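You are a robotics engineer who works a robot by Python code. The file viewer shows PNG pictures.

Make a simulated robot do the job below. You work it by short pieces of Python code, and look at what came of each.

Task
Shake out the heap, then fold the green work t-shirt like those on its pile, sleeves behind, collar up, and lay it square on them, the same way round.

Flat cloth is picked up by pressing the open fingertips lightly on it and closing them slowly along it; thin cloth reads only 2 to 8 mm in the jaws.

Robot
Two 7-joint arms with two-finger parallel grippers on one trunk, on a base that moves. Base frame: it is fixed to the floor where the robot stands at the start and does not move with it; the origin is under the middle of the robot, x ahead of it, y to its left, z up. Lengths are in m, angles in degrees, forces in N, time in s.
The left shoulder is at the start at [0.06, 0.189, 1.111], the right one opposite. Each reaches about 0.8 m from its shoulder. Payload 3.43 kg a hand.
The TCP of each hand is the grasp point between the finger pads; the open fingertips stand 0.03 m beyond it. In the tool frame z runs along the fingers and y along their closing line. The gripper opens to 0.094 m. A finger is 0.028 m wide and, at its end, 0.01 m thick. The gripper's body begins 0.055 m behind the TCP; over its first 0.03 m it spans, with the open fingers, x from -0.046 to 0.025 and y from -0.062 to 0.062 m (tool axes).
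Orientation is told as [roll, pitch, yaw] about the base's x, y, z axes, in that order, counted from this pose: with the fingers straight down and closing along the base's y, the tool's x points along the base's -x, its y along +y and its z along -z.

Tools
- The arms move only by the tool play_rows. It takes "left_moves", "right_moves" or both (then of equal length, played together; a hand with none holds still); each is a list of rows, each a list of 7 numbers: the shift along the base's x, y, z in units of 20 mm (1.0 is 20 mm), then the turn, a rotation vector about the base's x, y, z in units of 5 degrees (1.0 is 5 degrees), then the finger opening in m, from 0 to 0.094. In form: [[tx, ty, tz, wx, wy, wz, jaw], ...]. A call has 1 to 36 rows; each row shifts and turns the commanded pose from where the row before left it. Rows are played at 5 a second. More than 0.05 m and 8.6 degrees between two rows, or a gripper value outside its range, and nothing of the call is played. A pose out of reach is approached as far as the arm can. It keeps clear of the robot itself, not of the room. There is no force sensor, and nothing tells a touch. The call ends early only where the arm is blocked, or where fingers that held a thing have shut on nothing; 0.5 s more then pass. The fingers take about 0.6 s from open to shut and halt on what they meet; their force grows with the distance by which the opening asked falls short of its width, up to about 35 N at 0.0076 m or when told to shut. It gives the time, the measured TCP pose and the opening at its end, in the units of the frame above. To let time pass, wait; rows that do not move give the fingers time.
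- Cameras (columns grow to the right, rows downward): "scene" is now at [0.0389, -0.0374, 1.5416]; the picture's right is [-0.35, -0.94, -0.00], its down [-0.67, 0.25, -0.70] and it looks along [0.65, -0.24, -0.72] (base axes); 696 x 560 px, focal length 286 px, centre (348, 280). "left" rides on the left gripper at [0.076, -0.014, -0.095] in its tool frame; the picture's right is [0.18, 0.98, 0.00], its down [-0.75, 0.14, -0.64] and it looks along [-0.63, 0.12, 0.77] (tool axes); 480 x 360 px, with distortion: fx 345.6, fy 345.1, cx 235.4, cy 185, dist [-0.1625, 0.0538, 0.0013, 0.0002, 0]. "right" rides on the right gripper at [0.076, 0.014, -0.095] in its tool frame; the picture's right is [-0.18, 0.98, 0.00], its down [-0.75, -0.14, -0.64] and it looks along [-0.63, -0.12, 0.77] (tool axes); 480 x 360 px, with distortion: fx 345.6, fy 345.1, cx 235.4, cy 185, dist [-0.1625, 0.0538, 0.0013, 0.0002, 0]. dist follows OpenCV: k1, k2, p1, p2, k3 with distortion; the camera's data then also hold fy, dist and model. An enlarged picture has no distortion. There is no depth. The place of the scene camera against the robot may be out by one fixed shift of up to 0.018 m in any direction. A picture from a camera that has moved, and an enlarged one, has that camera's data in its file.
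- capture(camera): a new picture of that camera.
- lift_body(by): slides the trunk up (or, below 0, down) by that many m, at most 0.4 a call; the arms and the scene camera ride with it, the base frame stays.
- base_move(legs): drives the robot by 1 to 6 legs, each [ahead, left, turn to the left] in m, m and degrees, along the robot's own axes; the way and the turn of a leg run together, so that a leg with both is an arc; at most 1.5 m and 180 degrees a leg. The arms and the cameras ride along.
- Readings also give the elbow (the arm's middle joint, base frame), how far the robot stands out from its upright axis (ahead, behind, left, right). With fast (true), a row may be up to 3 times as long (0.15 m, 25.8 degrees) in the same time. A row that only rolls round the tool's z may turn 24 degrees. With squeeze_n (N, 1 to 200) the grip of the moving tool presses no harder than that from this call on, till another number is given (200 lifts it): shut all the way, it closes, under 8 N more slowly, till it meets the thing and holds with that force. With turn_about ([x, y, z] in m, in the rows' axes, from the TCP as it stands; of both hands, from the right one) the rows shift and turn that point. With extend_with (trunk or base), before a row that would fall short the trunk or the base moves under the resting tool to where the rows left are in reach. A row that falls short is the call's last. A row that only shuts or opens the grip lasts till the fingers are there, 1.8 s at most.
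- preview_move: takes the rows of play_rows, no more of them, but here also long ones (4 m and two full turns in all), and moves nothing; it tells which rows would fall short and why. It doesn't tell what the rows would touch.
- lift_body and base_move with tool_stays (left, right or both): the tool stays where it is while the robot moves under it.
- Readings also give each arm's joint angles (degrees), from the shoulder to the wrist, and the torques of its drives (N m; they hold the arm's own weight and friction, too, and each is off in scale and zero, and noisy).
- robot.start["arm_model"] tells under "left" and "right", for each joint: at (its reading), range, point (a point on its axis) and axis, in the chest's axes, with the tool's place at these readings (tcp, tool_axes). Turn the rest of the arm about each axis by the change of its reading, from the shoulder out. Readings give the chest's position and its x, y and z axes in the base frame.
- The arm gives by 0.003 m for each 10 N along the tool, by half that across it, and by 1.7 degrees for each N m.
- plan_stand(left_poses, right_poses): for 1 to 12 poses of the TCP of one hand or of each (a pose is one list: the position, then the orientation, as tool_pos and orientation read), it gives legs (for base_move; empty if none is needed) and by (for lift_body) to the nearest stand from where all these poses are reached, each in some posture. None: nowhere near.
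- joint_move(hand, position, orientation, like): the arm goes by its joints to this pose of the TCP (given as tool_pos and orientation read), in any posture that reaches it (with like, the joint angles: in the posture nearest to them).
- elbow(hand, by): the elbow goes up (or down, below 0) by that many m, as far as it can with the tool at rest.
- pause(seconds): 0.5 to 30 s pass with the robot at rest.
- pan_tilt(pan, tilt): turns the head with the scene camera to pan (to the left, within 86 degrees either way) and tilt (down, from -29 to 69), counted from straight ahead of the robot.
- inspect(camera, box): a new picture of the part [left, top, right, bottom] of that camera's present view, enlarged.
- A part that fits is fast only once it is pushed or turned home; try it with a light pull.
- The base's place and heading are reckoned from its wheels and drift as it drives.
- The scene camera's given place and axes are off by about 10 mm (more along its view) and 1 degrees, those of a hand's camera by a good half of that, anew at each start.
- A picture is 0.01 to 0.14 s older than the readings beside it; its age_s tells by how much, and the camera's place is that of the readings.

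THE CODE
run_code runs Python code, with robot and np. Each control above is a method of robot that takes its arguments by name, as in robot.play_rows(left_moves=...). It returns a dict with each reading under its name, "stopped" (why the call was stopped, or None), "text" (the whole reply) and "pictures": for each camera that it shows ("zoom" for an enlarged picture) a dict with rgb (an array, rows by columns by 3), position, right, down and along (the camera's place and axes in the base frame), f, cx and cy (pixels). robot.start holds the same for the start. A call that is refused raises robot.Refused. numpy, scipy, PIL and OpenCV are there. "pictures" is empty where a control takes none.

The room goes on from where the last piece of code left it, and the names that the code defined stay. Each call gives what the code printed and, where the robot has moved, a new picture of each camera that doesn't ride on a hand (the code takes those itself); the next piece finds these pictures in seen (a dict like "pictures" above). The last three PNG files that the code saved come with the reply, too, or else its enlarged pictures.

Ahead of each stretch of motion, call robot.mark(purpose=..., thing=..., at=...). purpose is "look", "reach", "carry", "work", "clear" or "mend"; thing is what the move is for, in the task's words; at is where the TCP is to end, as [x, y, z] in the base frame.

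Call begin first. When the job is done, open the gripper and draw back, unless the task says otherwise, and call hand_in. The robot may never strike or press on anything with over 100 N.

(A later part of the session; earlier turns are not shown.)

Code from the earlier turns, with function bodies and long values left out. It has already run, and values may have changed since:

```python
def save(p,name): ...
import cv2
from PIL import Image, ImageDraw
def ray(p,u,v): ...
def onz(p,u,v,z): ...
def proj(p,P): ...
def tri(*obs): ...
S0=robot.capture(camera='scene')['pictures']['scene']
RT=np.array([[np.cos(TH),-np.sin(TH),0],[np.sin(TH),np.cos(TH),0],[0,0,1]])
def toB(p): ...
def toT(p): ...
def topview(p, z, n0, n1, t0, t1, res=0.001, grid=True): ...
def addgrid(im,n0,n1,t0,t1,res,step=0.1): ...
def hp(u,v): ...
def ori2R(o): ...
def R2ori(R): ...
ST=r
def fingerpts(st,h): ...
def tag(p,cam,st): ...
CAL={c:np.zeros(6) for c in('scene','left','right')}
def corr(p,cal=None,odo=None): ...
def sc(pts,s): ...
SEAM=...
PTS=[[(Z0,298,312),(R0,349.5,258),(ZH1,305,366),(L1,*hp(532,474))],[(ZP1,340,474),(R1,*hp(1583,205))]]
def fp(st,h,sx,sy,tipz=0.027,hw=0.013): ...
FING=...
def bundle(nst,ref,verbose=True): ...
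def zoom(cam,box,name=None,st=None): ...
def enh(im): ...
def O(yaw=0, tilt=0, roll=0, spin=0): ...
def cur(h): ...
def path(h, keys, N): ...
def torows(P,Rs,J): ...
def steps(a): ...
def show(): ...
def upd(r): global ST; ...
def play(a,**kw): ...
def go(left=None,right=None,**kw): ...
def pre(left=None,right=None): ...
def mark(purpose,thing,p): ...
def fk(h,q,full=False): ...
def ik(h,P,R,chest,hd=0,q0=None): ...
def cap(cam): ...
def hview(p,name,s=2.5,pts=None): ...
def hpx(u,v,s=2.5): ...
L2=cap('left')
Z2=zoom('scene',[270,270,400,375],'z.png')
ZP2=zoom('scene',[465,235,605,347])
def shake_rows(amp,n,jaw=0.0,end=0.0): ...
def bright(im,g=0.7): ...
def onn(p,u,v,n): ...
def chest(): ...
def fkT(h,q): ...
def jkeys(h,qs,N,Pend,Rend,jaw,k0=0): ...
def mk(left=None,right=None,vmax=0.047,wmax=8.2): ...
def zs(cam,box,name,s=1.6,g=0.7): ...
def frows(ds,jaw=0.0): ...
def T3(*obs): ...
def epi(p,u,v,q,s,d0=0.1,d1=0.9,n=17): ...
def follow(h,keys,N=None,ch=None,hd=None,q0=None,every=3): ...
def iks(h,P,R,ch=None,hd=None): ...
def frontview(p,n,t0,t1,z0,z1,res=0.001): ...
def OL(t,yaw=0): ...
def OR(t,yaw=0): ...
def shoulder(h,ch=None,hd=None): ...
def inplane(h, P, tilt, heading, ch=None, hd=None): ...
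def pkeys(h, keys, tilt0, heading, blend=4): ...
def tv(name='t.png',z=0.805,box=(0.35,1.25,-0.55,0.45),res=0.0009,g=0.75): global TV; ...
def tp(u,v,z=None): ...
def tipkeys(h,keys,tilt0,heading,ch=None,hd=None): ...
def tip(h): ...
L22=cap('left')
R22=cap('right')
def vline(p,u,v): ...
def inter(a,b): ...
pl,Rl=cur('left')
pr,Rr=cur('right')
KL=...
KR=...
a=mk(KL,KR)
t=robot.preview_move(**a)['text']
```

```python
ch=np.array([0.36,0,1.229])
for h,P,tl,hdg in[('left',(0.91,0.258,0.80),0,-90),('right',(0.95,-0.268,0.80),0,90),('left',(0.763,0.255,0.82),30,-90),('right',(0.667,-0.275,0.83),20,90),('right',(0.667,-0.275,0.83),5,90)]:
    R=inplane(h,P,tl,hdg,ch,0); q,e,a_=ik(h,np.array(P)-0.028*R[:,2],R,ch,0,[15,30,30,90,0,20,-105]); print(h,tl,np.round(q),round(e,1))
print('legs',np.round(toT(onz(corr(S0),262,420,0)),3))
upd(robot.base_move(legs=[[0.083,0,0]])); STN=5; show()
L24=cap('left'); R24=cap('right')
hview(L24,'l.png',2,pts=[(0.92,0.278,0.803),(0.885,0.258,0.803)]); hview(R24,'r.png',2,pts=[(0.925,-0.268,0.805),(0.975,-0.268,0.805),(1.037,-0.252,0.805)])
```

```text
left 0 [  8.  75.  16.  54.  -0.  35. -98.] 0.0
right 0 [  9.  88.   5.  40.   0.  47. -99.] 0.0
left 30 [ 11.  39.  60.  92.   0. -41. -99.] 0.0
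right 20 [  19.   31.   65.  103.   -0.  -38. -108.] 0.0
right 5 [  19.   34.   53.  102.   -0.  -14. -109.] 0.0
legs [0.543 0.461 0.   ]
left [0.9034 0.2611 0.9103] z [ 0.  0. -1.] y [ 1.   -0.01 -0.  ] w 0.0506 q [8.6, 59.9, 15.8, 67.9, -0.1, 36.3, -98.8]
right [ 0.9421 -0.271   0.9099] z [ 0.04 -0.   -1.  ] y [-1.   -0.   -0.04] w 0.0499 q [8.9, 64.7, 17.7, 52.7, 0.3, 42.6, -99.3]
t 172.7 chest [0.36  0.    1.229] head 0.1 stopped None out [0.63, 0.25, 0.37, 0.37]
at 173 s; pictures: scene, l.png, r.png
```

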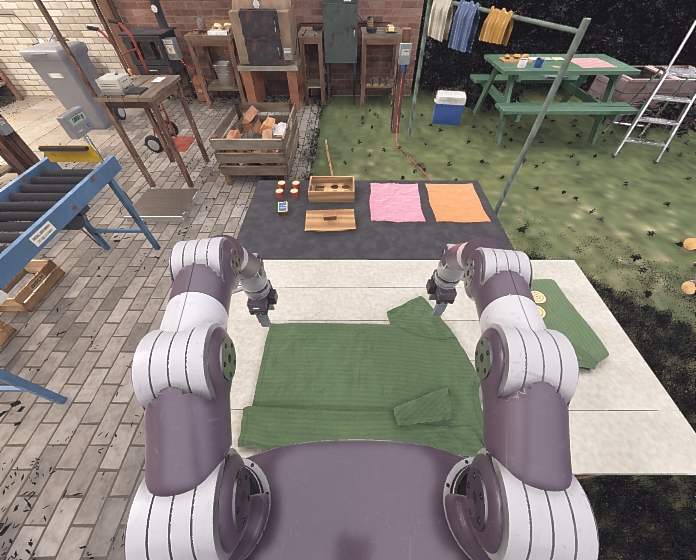

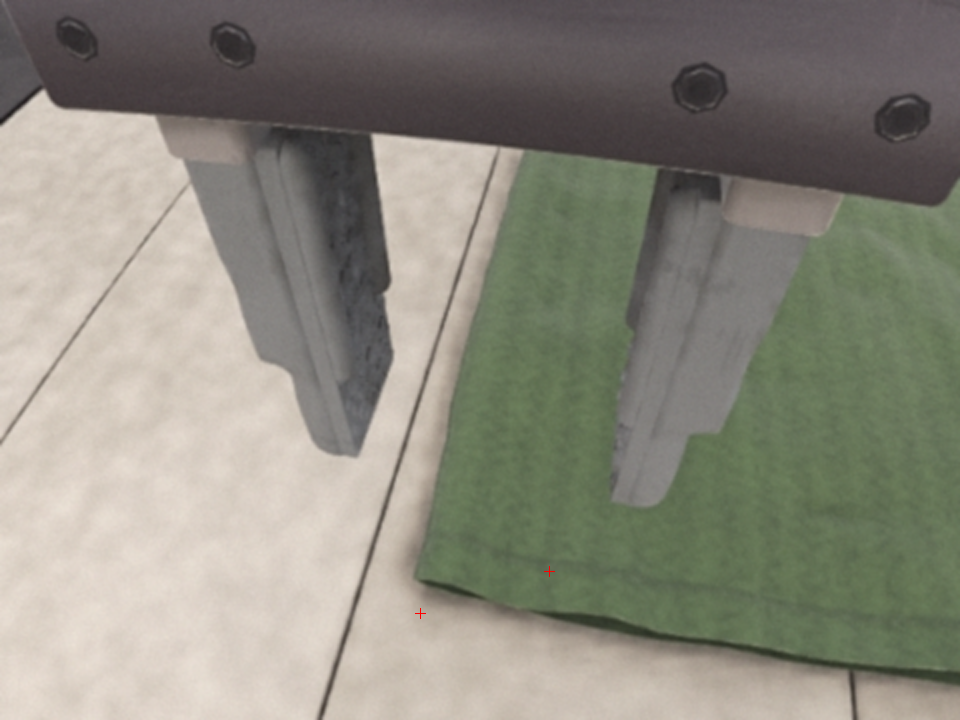

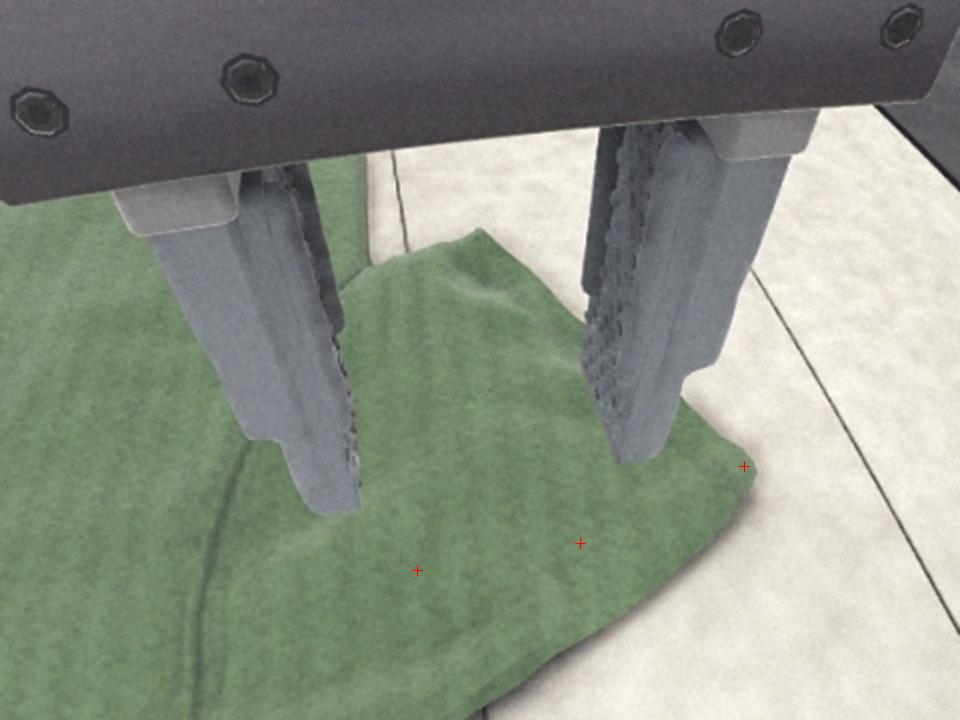

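```python
from scipy.ndimage import map_coordinates
def findseams(c,win=10,maxn=14):
    g=c['rgb'].astype(float); grey=g.mean(2); sat=g.max(2)-g.min(2); H,W=grey.shape; out=[]
    for k in range(1,5):
        ts=np.linspace(-0.88,0.48,400); P=np.array([toB((0.5004+0.1463*k-0.0059*t,t,0.80)) for t in ts])
        dep=(P-c['position'])@c['along']; cc=(P-c['position']); ang=np.linalg.norm(cc-np.outer(dep,c['along']),axis=1)/np.maximum(dep,1e-6)
        uv=proj(c,P); pts=[]
        for i in range(1,399):
            u,v=uv[i]
            if dep[i]<0.05 or ang[i]>(0.95 if c['cam']!='scene' else 2) or not(win+3<u<W-win-3 and win+3<v<H-win-3): continue
            d=uv[i+1]-uv[i-1]; d/=np.linalg.norm(d); nrm=np.array([-d[1],d[0]]); s=np.arange(-win,win+.1,0.25)
            pr=np.mean([map_coordinates(grey,[v+s*nrm[1]+o*d[1],u+s*nrm[0]+o*d[0]],order=1) for o in(-2,-1,0,1,2)],0)
            m=np.median(pr); j=pr.argmin()
            if m<150 or m-pr[j]<25 or j<10 or j>len(s)-11: continue
            rest=np.delete(pr,np.arange(j-10,j+11))
            if rest.min()<m-18: continue
            w=np.clip(m-pr[j-8:j+9]-5,0,None); off=(w*s[j-8:j+9]).sum()/w.sum(); pts.append((u+off*nrm[0],v+off*nrm[1]))
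        if len(pts)>=3: out.append((k,[pts[i] for i in np.unique(np.linspace(0,len(pts)-1,min(maxn,len(pts))).astype(int))]))
    return out
S24=cap('scene'); Za=zoom('scene',[215,255,345,375]); Zb=zoom('scene',[360,255,490,375]); Zc=zoom('scene',[520,255,690,470])
SEAM0=list(SEAM)
for c in(L24,R24,L22,L2,Za,Zb,Zc,ZP2,Z2):
    f=findseams(c,maxn=5); print(c['cam'],c['st'],[(k,len(p)) for k,p in f])
    for k,p in f: SEAM.append((c['raw'],k,p))
SEAM+=[(L22['raw'],0,[hpx(703,175,2),hpx(752,715,2)]),(R22['raw'],0,[hpx(228,175,2),hpx(126,715,2)])]
for i,z in enumerate((Za,Zb)): Image.fromarray(cv2.resize(enh(bright(z['rgb'])),None,fx=1.5,fy=1.5,interpolation=cv2.INTER_CUBIC)).save('z%d.png'%i)
```

```text
left 5 [(3, 5), (4, 5)]
right 5 [(3, 5), (4, 5)]
left 4 []
left 1 [(1, 5), (2, 5), (3, 5)]
scene 5 [(2, 5), (3, 5), (4, 5)]
scene 5 [(3, 5), (4, 5)]
scene 5 [(1, 5), (2, 5), (3, 5), (4, 5)]
scene 1 [(2, 5), (3, 5), (4, 5)]
scene 1 [(1, 5), (2, 5), (3, 5)]
at 173 s; pictures: z0.png, z1.png
```

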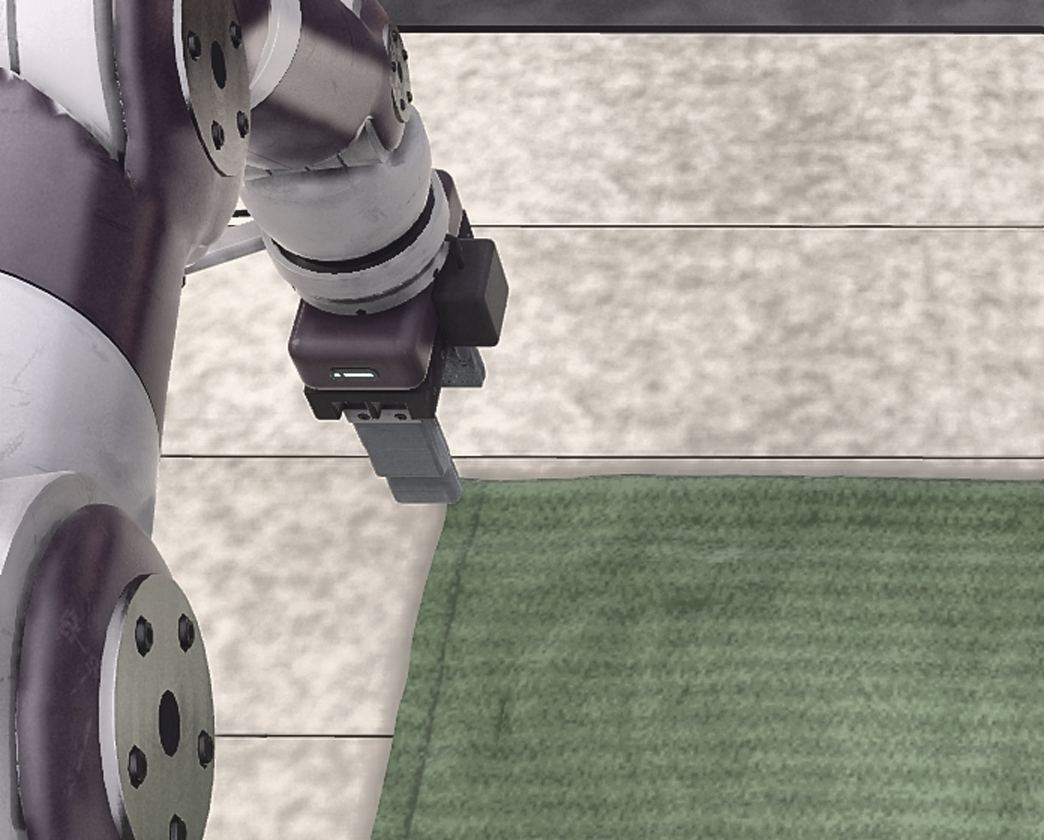

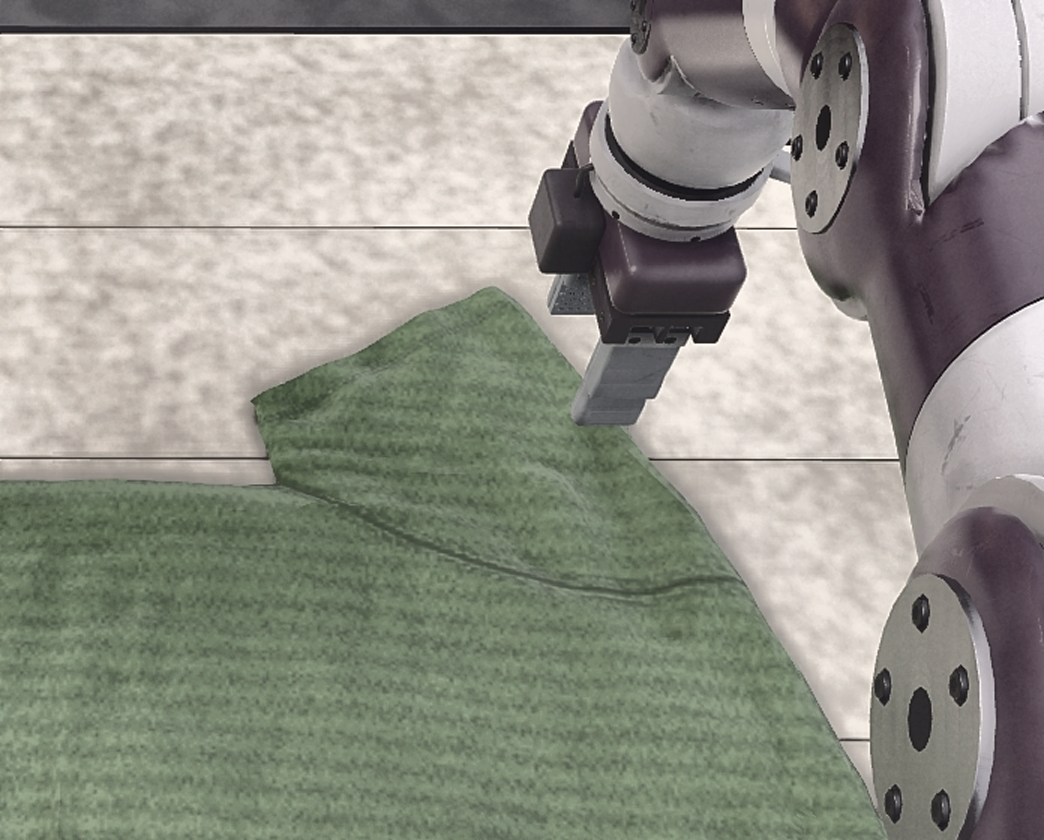

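```python
ST5=ST
s15=lambda u,v:((u+.5)/1.5-.5,(v+.5)/1.5-.5)
# far fingers' inner lower corners (inboard side = tool -x)
FING+=[(Za['raw'],ST5,'left',-1,1,s15(484,386)),(Zb['raw'],ST5,'right',-1,-1,s15(550,314))]
PTS+=[[(Zb['raw'],*s15(252,401)),(R24['raw'],*hpx(480,228,2))],[(Zb['raw'],*s15(276,485)),(R24['raw'],*hpx(370,266,2))],[(Za['raw'],*s15(392,737)),(L24['raw'],*hpx(852,670,2))]]
CAL0={k:v.copy() for k,v in CAL.items()}
cal,zt,N0,DN,YAW=bundle(6,5); CAL.update(cal)
for o in PTS[2:]: print(T3(*[(corr(p),u,v) for p,u,v in o]))
print('hem corner',np.round(toT(onz(corr(L24['raw']),*hpx(418,578,2),zt+0.004)),4))
print('hem at seam',np.round(toT(onz(corr(L24['raw']),*hpx(852,670,2),zt+0.002)),4),np.round(toT(onz(corr(Za['raw']),*s15(392,737),zt+0.002)),4))
for u,v in[(757,470),(485,705),(480,228),(370,266)]: print(np.round(toT(onz(corr(R24['raw']),*hpx(u,v,2),zt+0.004)),4))
```

```text
scene [ 0.45 -0.1   0.  ] [-0.0094 -0.      0.0113]
left [ 0.16  0.04 -0.69] [ 0.0012 -0.0028 -0.0006]
right [0.04 0.66 0.5 ] [-0.0033 -0.0024  0.0018]
zt 0.8018618836399843 +- 0.002141287494461635 n0 0.5005256196463599 dn 0.14598575245795767 yaw -0.1713648785624617 0.027875922522650046 0.013742935198191749 odo [[ 0.0001 -0.0012 -0.0033]
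 [ 0.0001  0.0011 -0.0079]
 [ 0.     -0.     -0.    ]
 [ 0.     -0.      0.    ]
 [-0.0026  0.001  -0.0014]
 [ 0.     -0.      0.    ]] rms 0.4124129194536081 1.9348668072169886
(array([ 0.969, -0.123,  0.808]), array([0.0012, 0.0012]))
(array([ 0.922, -0.132,  0.803]), array([0.0004, 0.0004]))
(array([0.793, 0.278, 0.806]), array([0.0029, 0.0029]))
hem corner [0.9224 0.2688 0.8059]
hem at seam [0.7934 0.2747 0.8039] [0.7918 0.2807 0.8039]
[ 1.0405 -0.2545  0.8059]
[ 0.9379 -0.3095  0.8059]
[ 0.9705 -0.1193  0.8059]
[ 0.9215 -0.1358  0.8059]
at 173 s; pictures: none, as the robot has not moved
```

```python
def tq():
    print('   ',np.round(cur('left')[0],4),ST['left_joint torques'][1:4],'|',np.round(cur('right')[0],4),ST['right_joint torques'][1:4])
mark('reach','far hem corner and far sleeve of the t-shirt',(0.952,-0.272,0.83))
VL,VR=O(0,0,0,-90),O(0,0,0,90)
go([(4,(0.912,0.251,0.86),VL,0.05),(6,(0.912,0.251,0.839),VL,0.05)],[(4,(0.952,-0.272,0.86),VR,0.05),(6,(0.952,-0.272,0.839),VR,0.05)]); tq()
go([(2,(0.912,0.251,0.831),VL,0.05)],[(2,(0.952,-0.272,0.832),VR,0.05)]); tq()
L25=cap('left'); R25=cap('right'); hview(L25,'l.png',2); hview(R25,'r.png',2)
```

```text
[0.9121 0.2507 0.8385] [-19.18, -8.28, -3.79] | [ 0.9524 -0.2717  0.8388] [-24.42, -13.1, -3.56]
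    [0.9121 0.2507 0.8351] [-14.61, -6.46, -3.08] | [ 0.9517 -0.2722  0.8344] [-20.5, -11.59, -2.97]
at 175 s; pictures: scene, l.png, r.png
```

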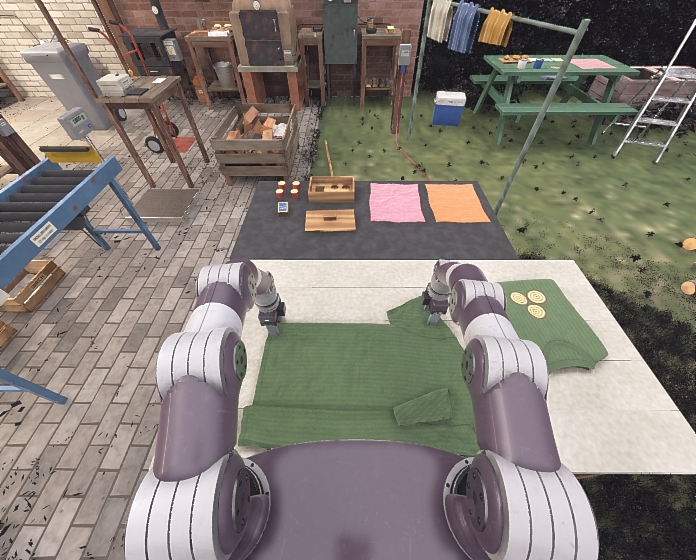

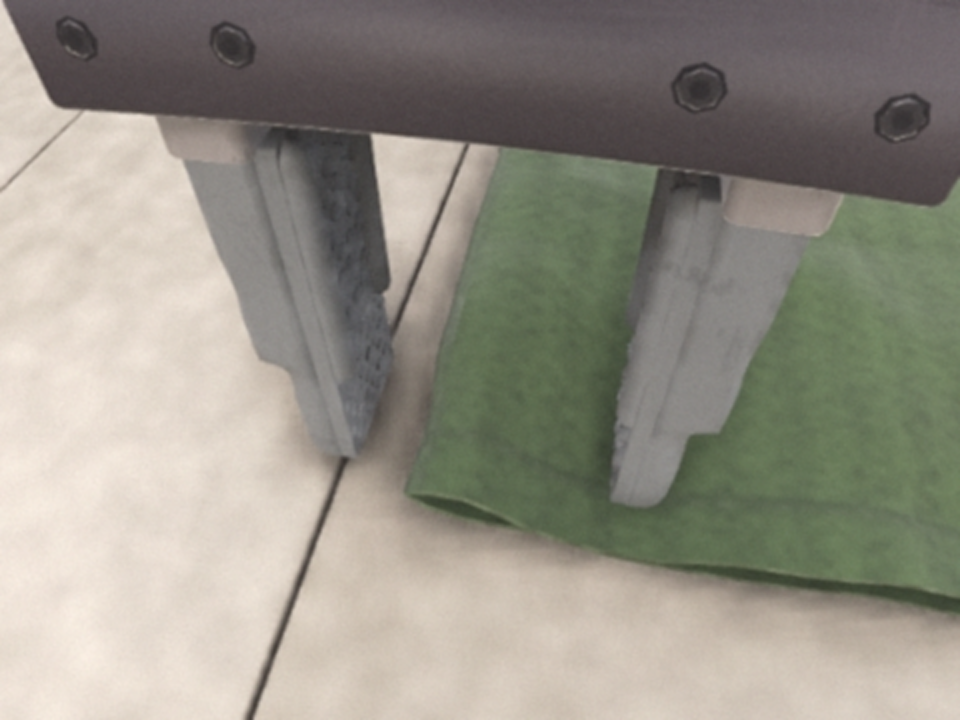

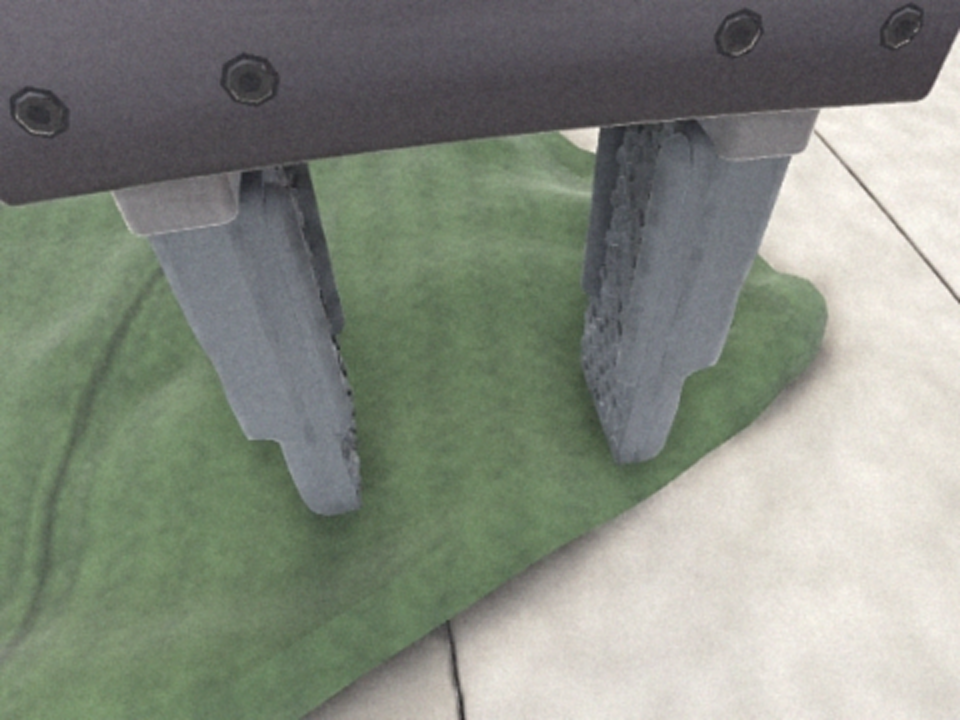

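```python
def closerows(w0,dirv,n=6,wend=0.008,rot=(0,0,0),dz=0):
    rows=[]; w=w0
    for i in range(n):
        w2=w0+(wend-w0)*(i+1)/n; d=np.array(dirv,float)*(w-w2)/2+np.array([0,0,dz/n]); w=w2
        rv=np.array(rot,float)*(0.5 if i<2 else 0)
        rows.append([float(x) for x in list(RT@d/0.02)+list(RT@rv/5)+[w2 if i<n-1 else 0.0]])
    rows.append([0,0,0,0,0,0,0.0]); return rows
mark('work','pinch the far hem corner and far sleeve',(0.93,-0.272,0.834))
play({'left_moves':closerows(0.05,(-1,0,0),rot=(0,3,0)),'right_moves':closerows(0.05,(-1,0,0))}); tq(); print(ST['left_width'],ST['right_width'])
L26=cap('left'); R26=cap('right'); hview(L26,'l.png',2); hview(R26,'r.png',2)
```

```text
[0.8925 0.2508 0.8349] [-13.2, -4.31, -1.07] | [ 0.9307 -0.2729  0.8343] [-20.04, -9.76, -2.12]
0.0044 0.0035
at 177 s; pictures: scene, l.png, r.png
```

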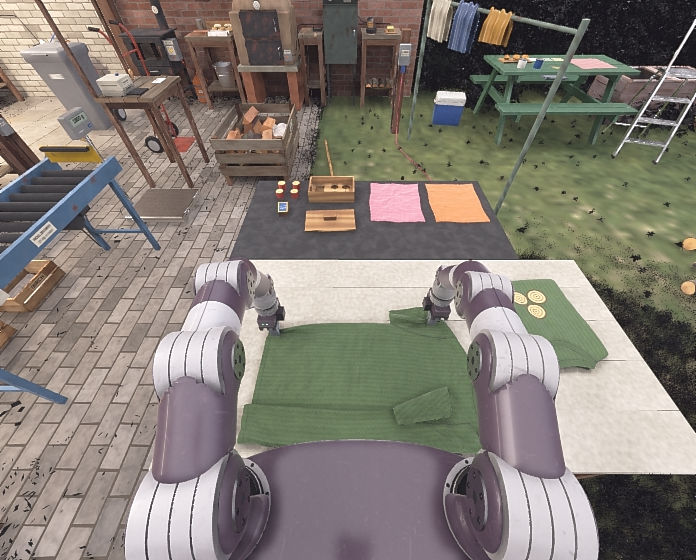

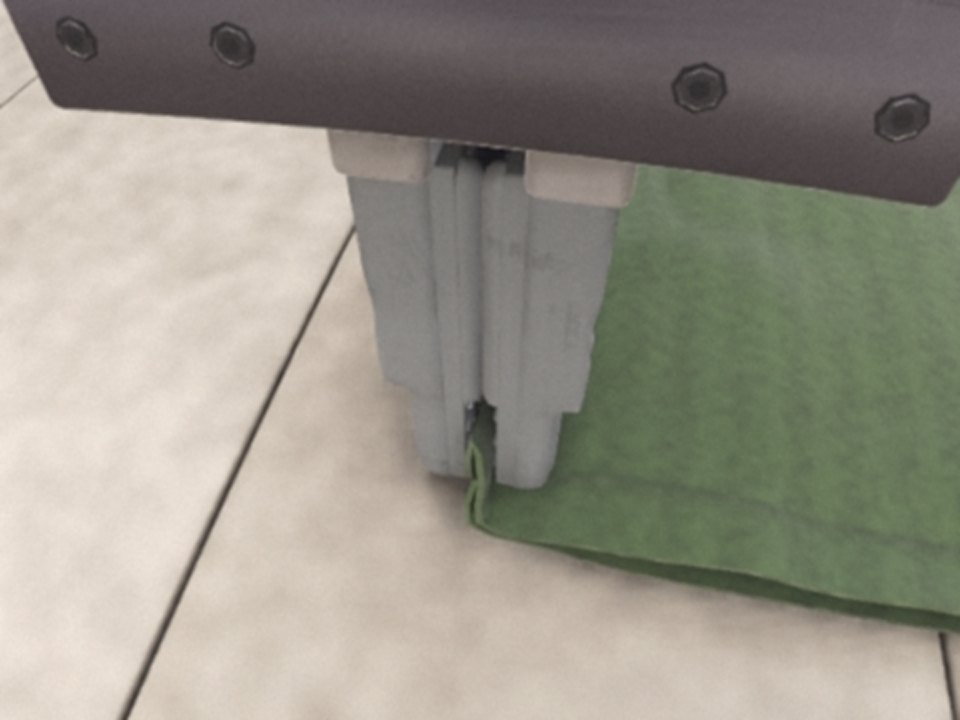

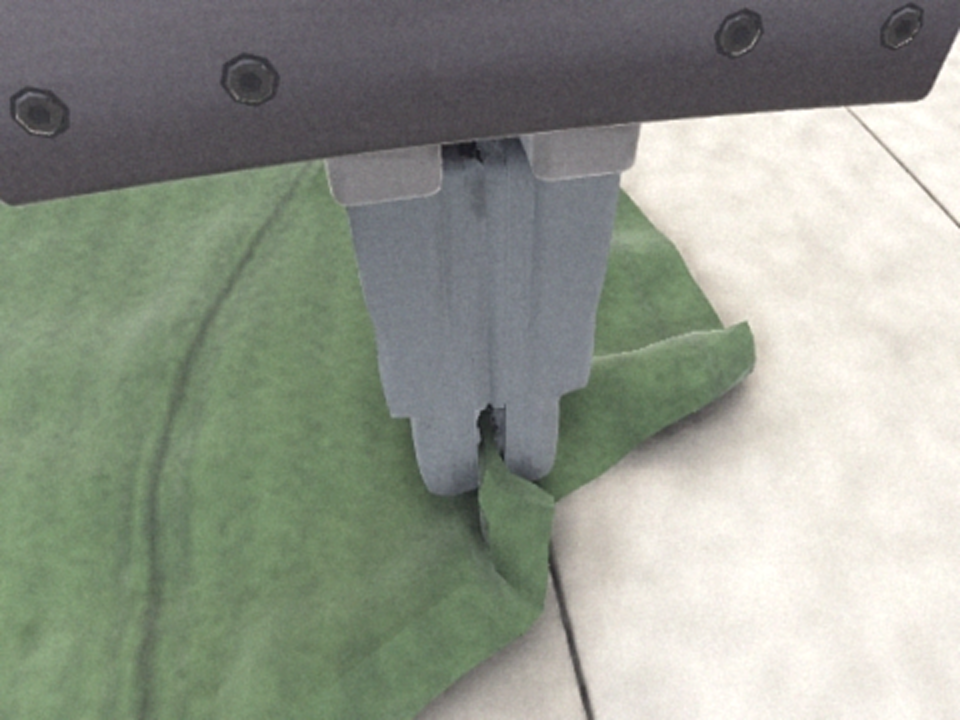

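```python
KL=pkeys('left',tipkeys('left',[(4,(0.868,0.252,0.848),2,0),(8,(0.82,0.254,0.865),12,0),(12,(0.775,0.256,0.852),26,0),(16,(0.749,0.257,0.826),36,0)],0,-90),-2,-90)
KR=pkeys('right',tipkeys('right',[(4,(0.885,-0.271,0.886),2,0),(8,(0.80,-0.268,0.919),10,0),(12,(0.712,-0.265,0.888),20,0),(16,(0.665,-0.263,0.838),28,0)],0,90),0,90)
a=mk(KL,KR); t=robot.preview_move(**a)['text']; print(steps(a),t); assert t.startswith('every')
mark('work','fold the far side and sleeve behind',(0.652,-0.263,0.86))
play(a); show(); S27=tv(box=(0.5,1.0,-0.5,0.42),res=0.0008,z=0.812)
L27=cap('left'); R27=cap('right'); hview(L27,'l.png',2); hview(R27,'r.png',2)
```

```text
{'left_moves': (16, np.float64(0.015), np.float64(3.7)), 'right_moves': (16, np.float64(0.027), np.float64(2.6))} every row is in reach
left [0.7305 0.2537 0.8453] z [ 0.57  0.11 -0.81] y [0.82 0.   0.58] w 0.0039 q [12.3, 32.2, 73.6, 87.6, -1.0, -49.2, -99.3]
right [ 0.6518 -0.2589  0.8609] z [ 0.44 -0.14 -0.89] y [-0.89  0.   -0.45] w 0.0035 q [16.1, 31.1, 67.8, 106.3, 0.5, -52.9, -104.7]
t 180.7 chest [0.358 0.    1.225] head 0.1 stopped None out [0.4, 0.25, 0.35, 0.35]
at 181 s; pictures: scene, t.png, l.png, r.png
```

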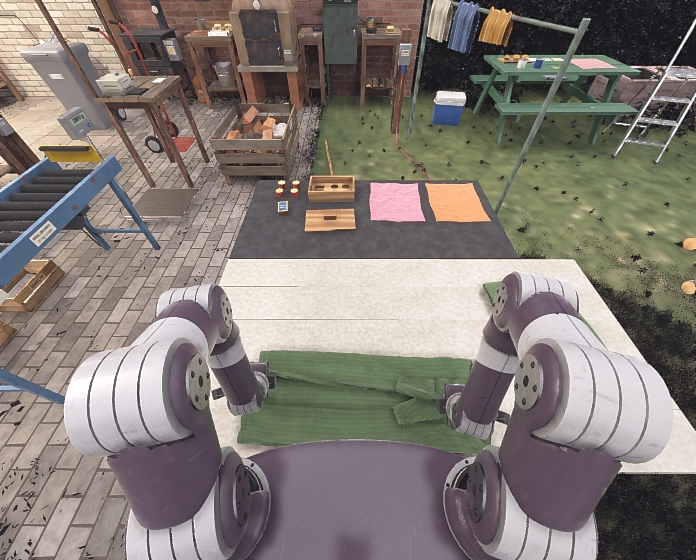

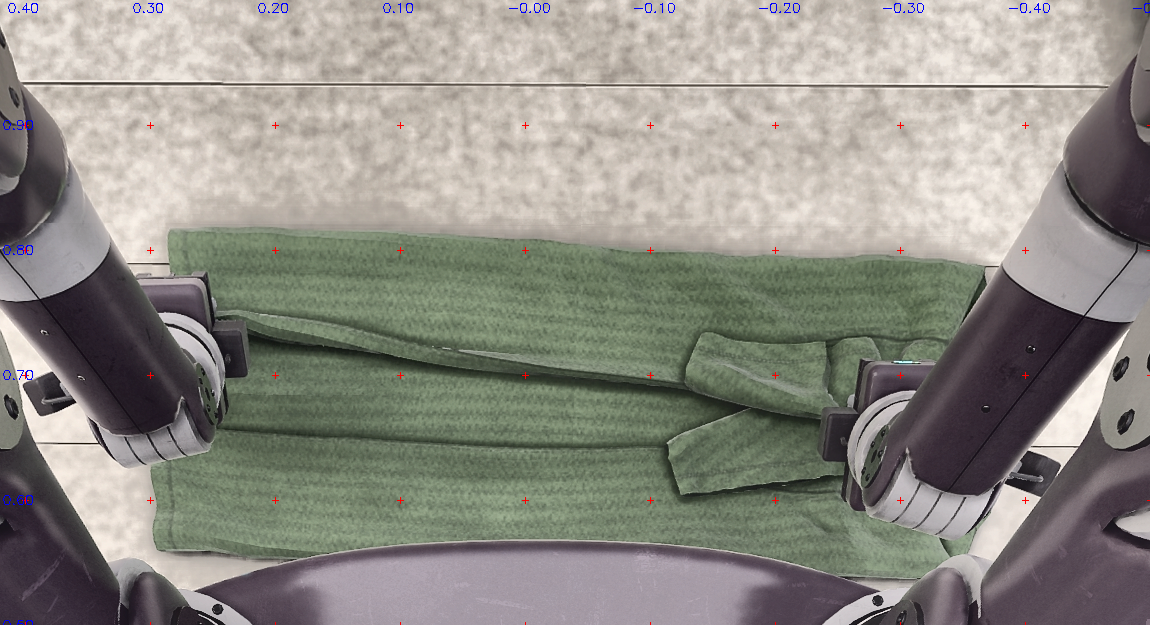

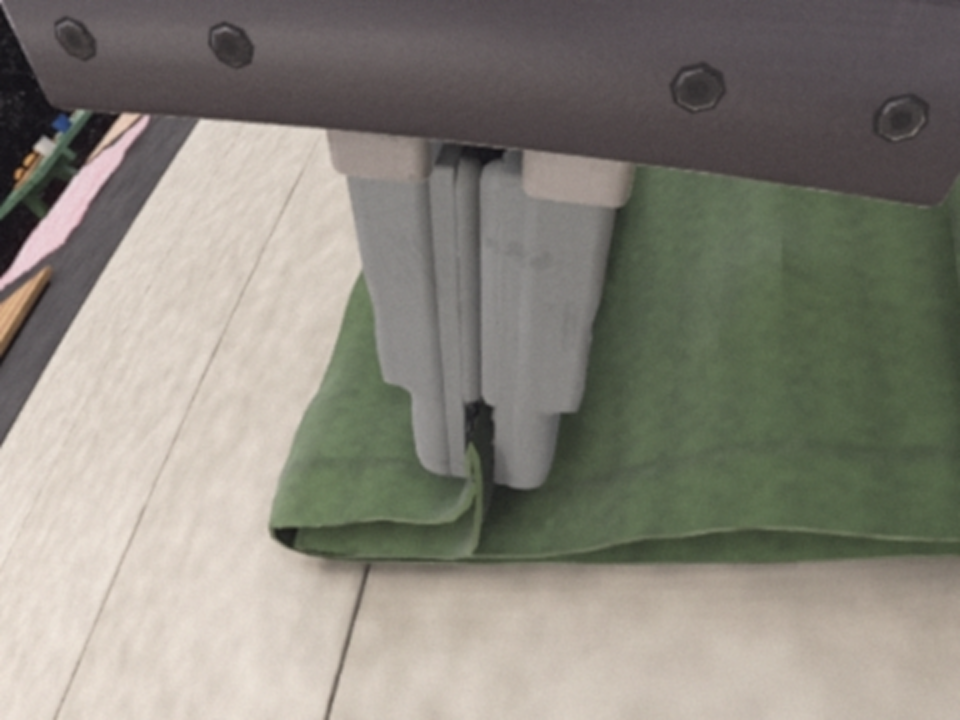

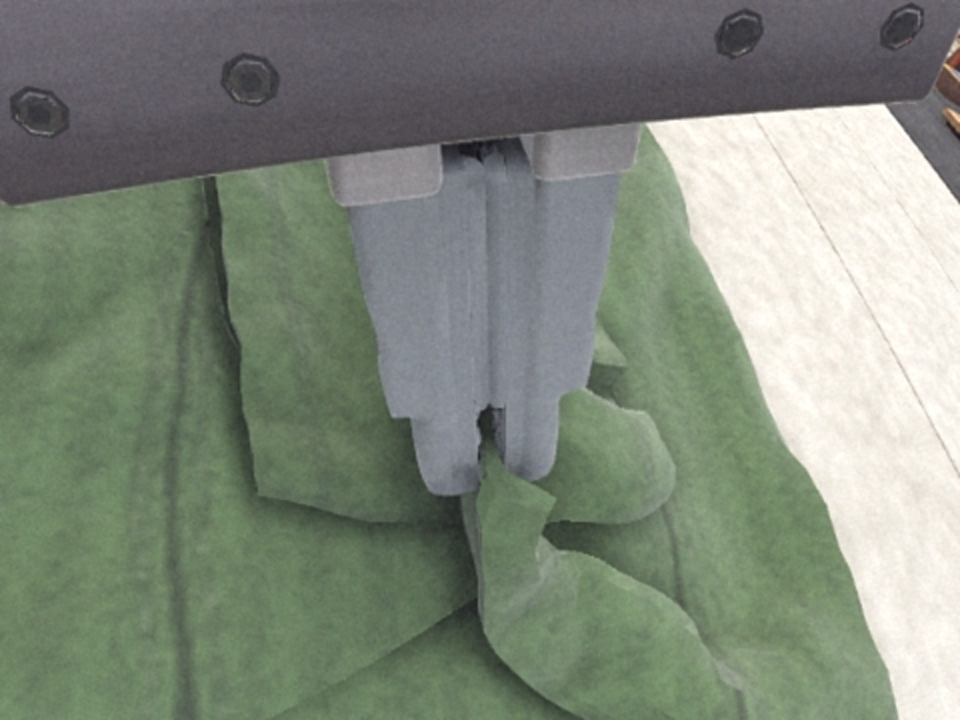

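```python
im=topview(corr(Zc['raw']),0.83,0.68,1.18,-0.88,-0.42,0.0006); im2=topview(corr(ZP2['raw'],odo=[0.0001,0.0011,-0.0079]),0.83,0.68,1.18,-0.88,-0.42,0.0006)
Image.fromarray(np.hstack([bright(im),bright(im2)])).save('pile.png')
print('fold hem (left cam)',np.round(toT(onz(L27,*hpx(271,528,2),0.813)),3))
for u,v in[(890,690),(805,470),(690,235),(648,125)]: print(np.round(toT(onz(R27,*hpx(u,v,2),0.812)),3))
```

```text
fold hem (left cam) [0.826 0.273 0.813]
[ 0.799 -0.333  0.812]
[ 0.802 -0.26   0.812]
[ 0.795 -0.155  0.812]
[ 0.802 -0.083  0.812]
at 181 s; pictures: pile.png
```

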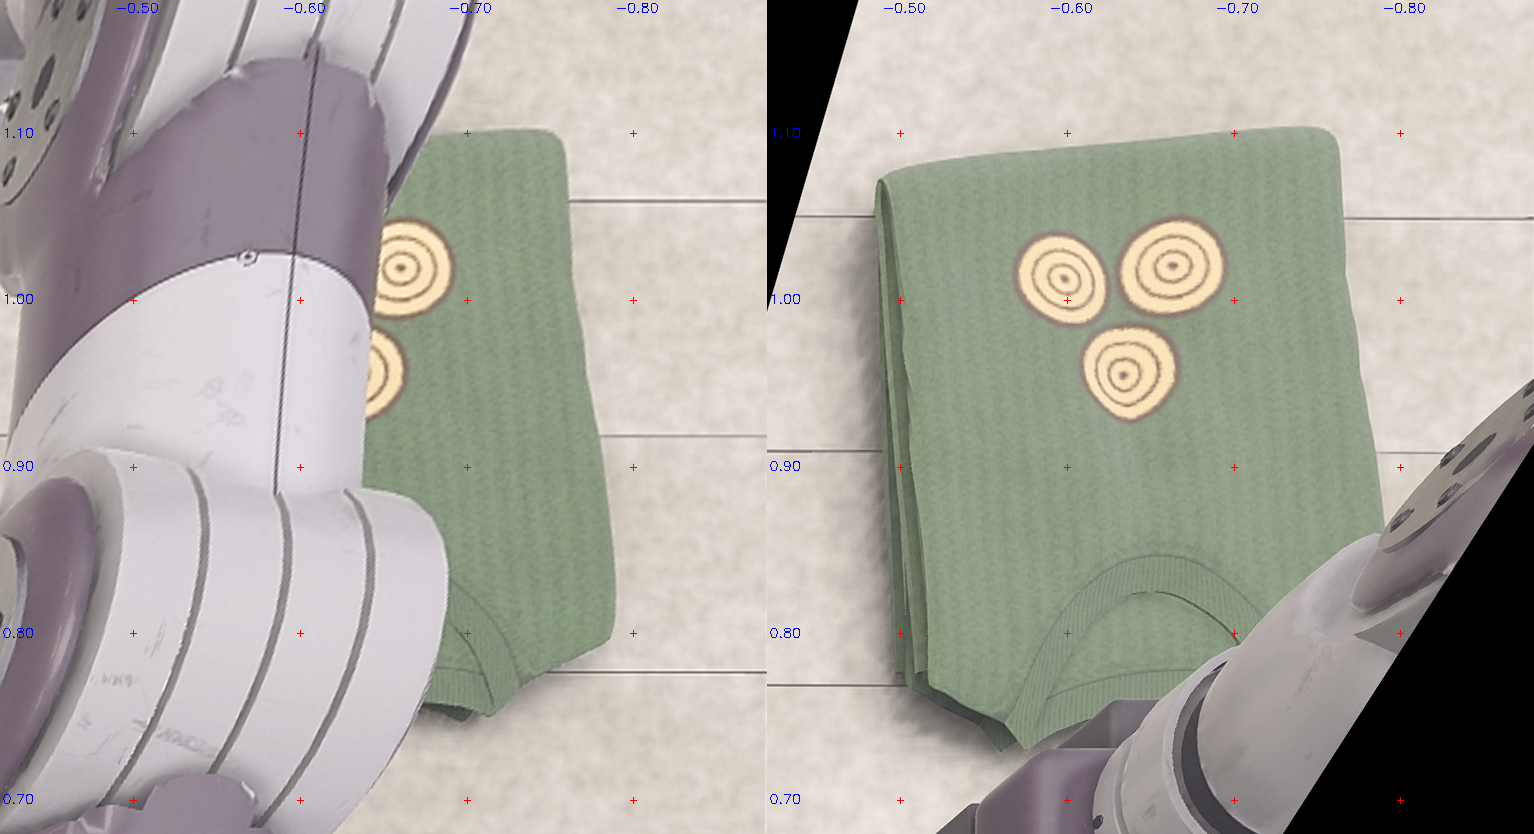

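```python
mark('work','fold the far side and sleeve behind',(0.674,-0.26,0.856))
pl,Rl=cur('left'); pr,Rr=cur('right')
go([(2,pl+[0.014,0,0.010],None,0),(4,pl+[0.02,0,-0.001],None,0)],[(2,pr+[0.015,0,0.010],None,0),(4,pr+[0.024,0,-0.006],None,0)])
L28=cap('left'); R28=cap('right'); hview(L28,'l.png',1.6); hview(R28,'r.png',1.6)
S28=tv(box=(0.5,1.0,-0.5,0.42),res=0.0008,z=0.81)
```

```text
at 183 s; pictures: scene, l.png, r.png, t.png
```

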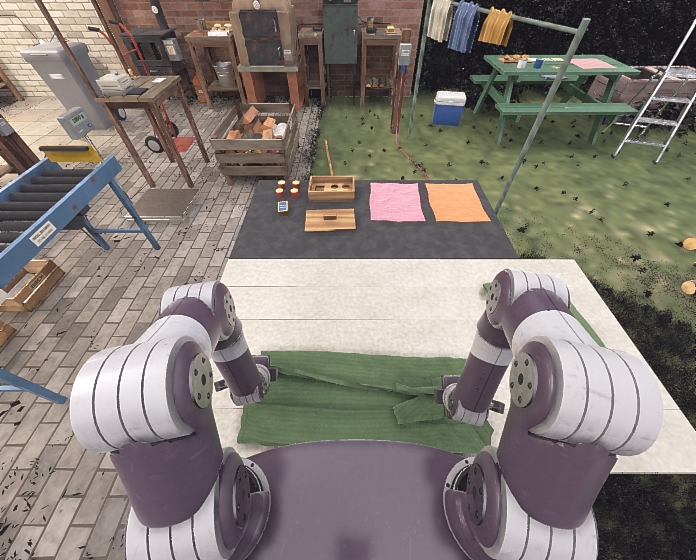

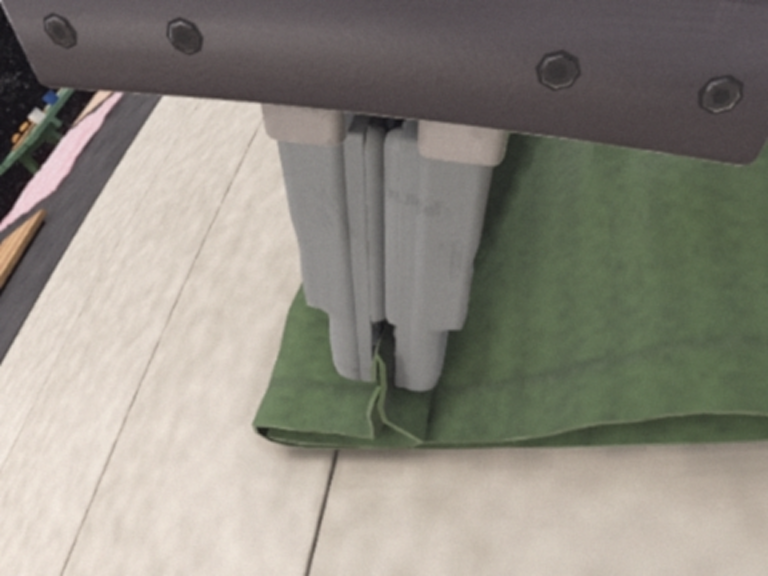

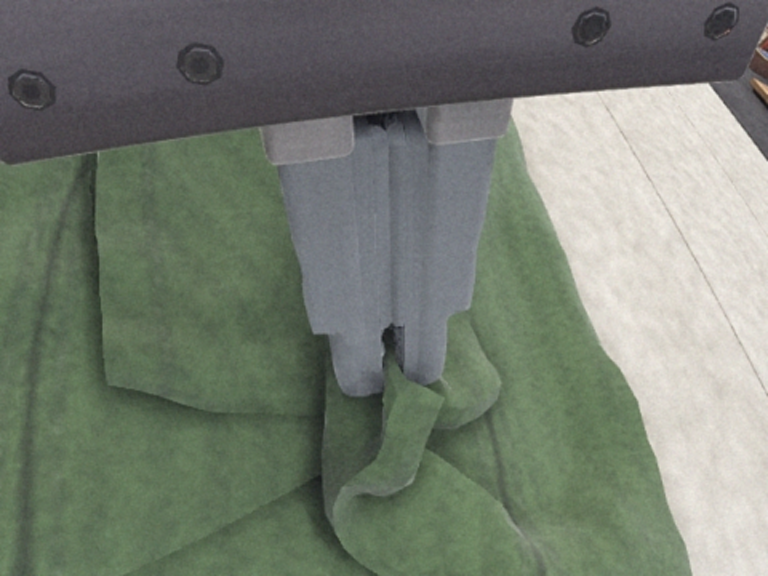

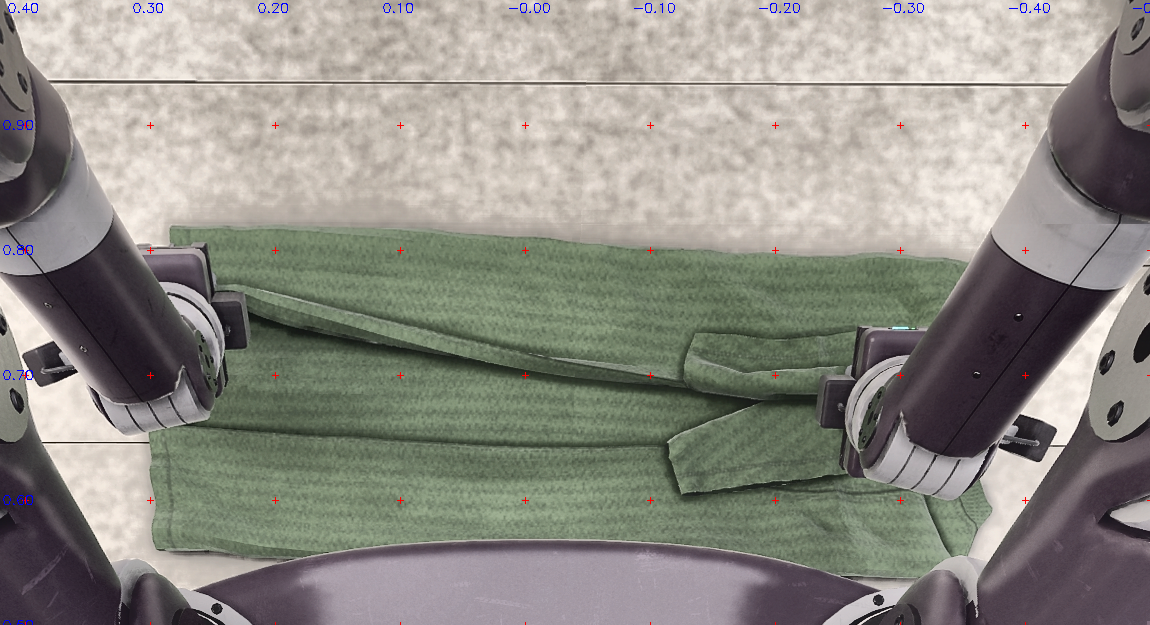

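```python
pl,Rl=cur('left'); pr,Rr=cur('right')
go([(3,pl+[-0.021,0,0.0],None,0)],[(3,pr+[-0.026,0,0.002],None,0)])
mark('clear','green work t-shirt, sides folded',(0.62,-0.26,0.94))
pl,Rl=cur('left'); pr,Rr=cur('right')
KL=pkeys('left',[(2,pl+[-0.004,0,0.005],36,0.024),(5,pl+[-0.04,-0.004,0.035],30,0.028),(9,pl+[-0.03,0,0.10],8,0.05)],36,-90)
KR=pkeys('right',[(2,pr+[-0.004,0,0.005],28,0.024),(5,pr+[-0.03,0.004,0.04],22,0.028),(9,pr+[-0.02,0,0.10],2,0.05)],28,90)
a=mk(KL,KR); t=robot.preview_move(**a)['text']; print(steps(a),t); assert t.startswith('every')
play(a); show()
S29=tv(box=(0.5,1.0,-0.5,0.42),res=0.0008,z=0.81)
L29=cap('left'); R29=cap('right'); hview(L29,'l.png',1.8); hview(R29,'r.png',1.8)
```

```text
{'left_moves': (9, np.float64(0.02), np.float64(7.1)), 'right_moves': (9, np.float64(0.018), np.float64(6.4))} right hand would fall short: row 3, 4 (row 3: the arm would meet the robot's body; short by 0.01 m and 1.0 degrees; another posture of the arm reaches the last pose; with extend_with the robot looks for a place from which the rows are in reach)
Traceback (most recent call last):
  File "code67", line 7, in <module>
    a=mk(KL,KR); t=robot.preview_move(**a)['text']; print(steps(a),t); assert t.startswith('every')
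                                                                              ~~~~~~~~~~~~^^^^^^^^^
AssertionError
at 184 s; pictures: scene
```

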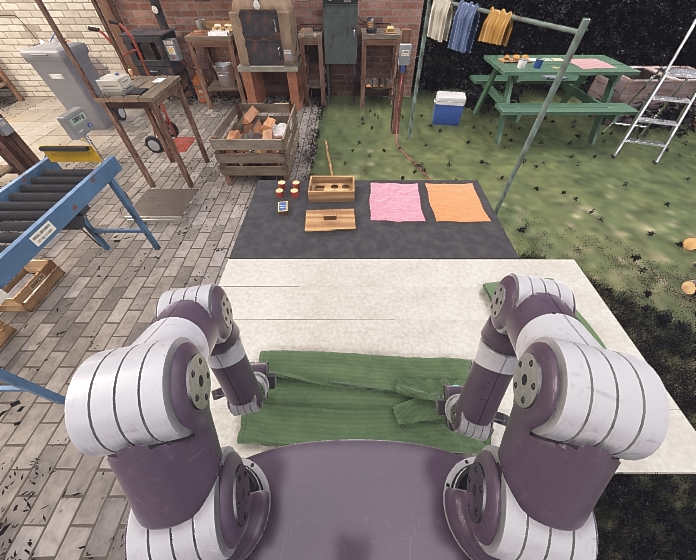

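```python
KR=pkeys('right',[(2,pr+[-0.002,0,0.005],24,0.024),(5,pr+[-0.015,0.002,0.04],10,0.028),(9,pr+[-0.01,0,0.10],-4,0.05)],28,90)
a=mk(KL,KR); t=robot.preview_move(**a)['text']; print(steps(a),t); assert t.startswith('every')
play(a); show()
S29=tv(box=(0.5,1.0,-0.5,0.42),res=0.0008,z=0.81)
L29=cap('left'); R29=cap('right'); hview(L29,'l.png',1.8); hview(R29,'r.png',1.8)
```

```text
{'left_moves': (9, np.float64(0.02), np.float64(7.1)), 'right_moves': (9, np.float64(0.017), np.float64(5.1))} every row is in reach
left [0.6997 0.2533 0.944 ] z [ 0.14  0.03 -0.99] y [0.99 0.   0.14] w 0.0499 q [12.9, 14.2, 51.5, 108.6, 3.4, -2.5, -105.9]
right [ 0.64   -0.2583  0.9566] z [-0.06  0.02 -1.  ] y [-1.    0.    0.06] w 0.0501 q [17.4, 18.0, 40.2, 119.6, 2.7, 6.0, -110.1]
t 186.3 chest [0.358 0.    1.225] head 0.1 stopped None out [0.38, 0.25, 0.36, 0.36]
at 186 s; pictures: scene, t.png, l.png, r.png
```

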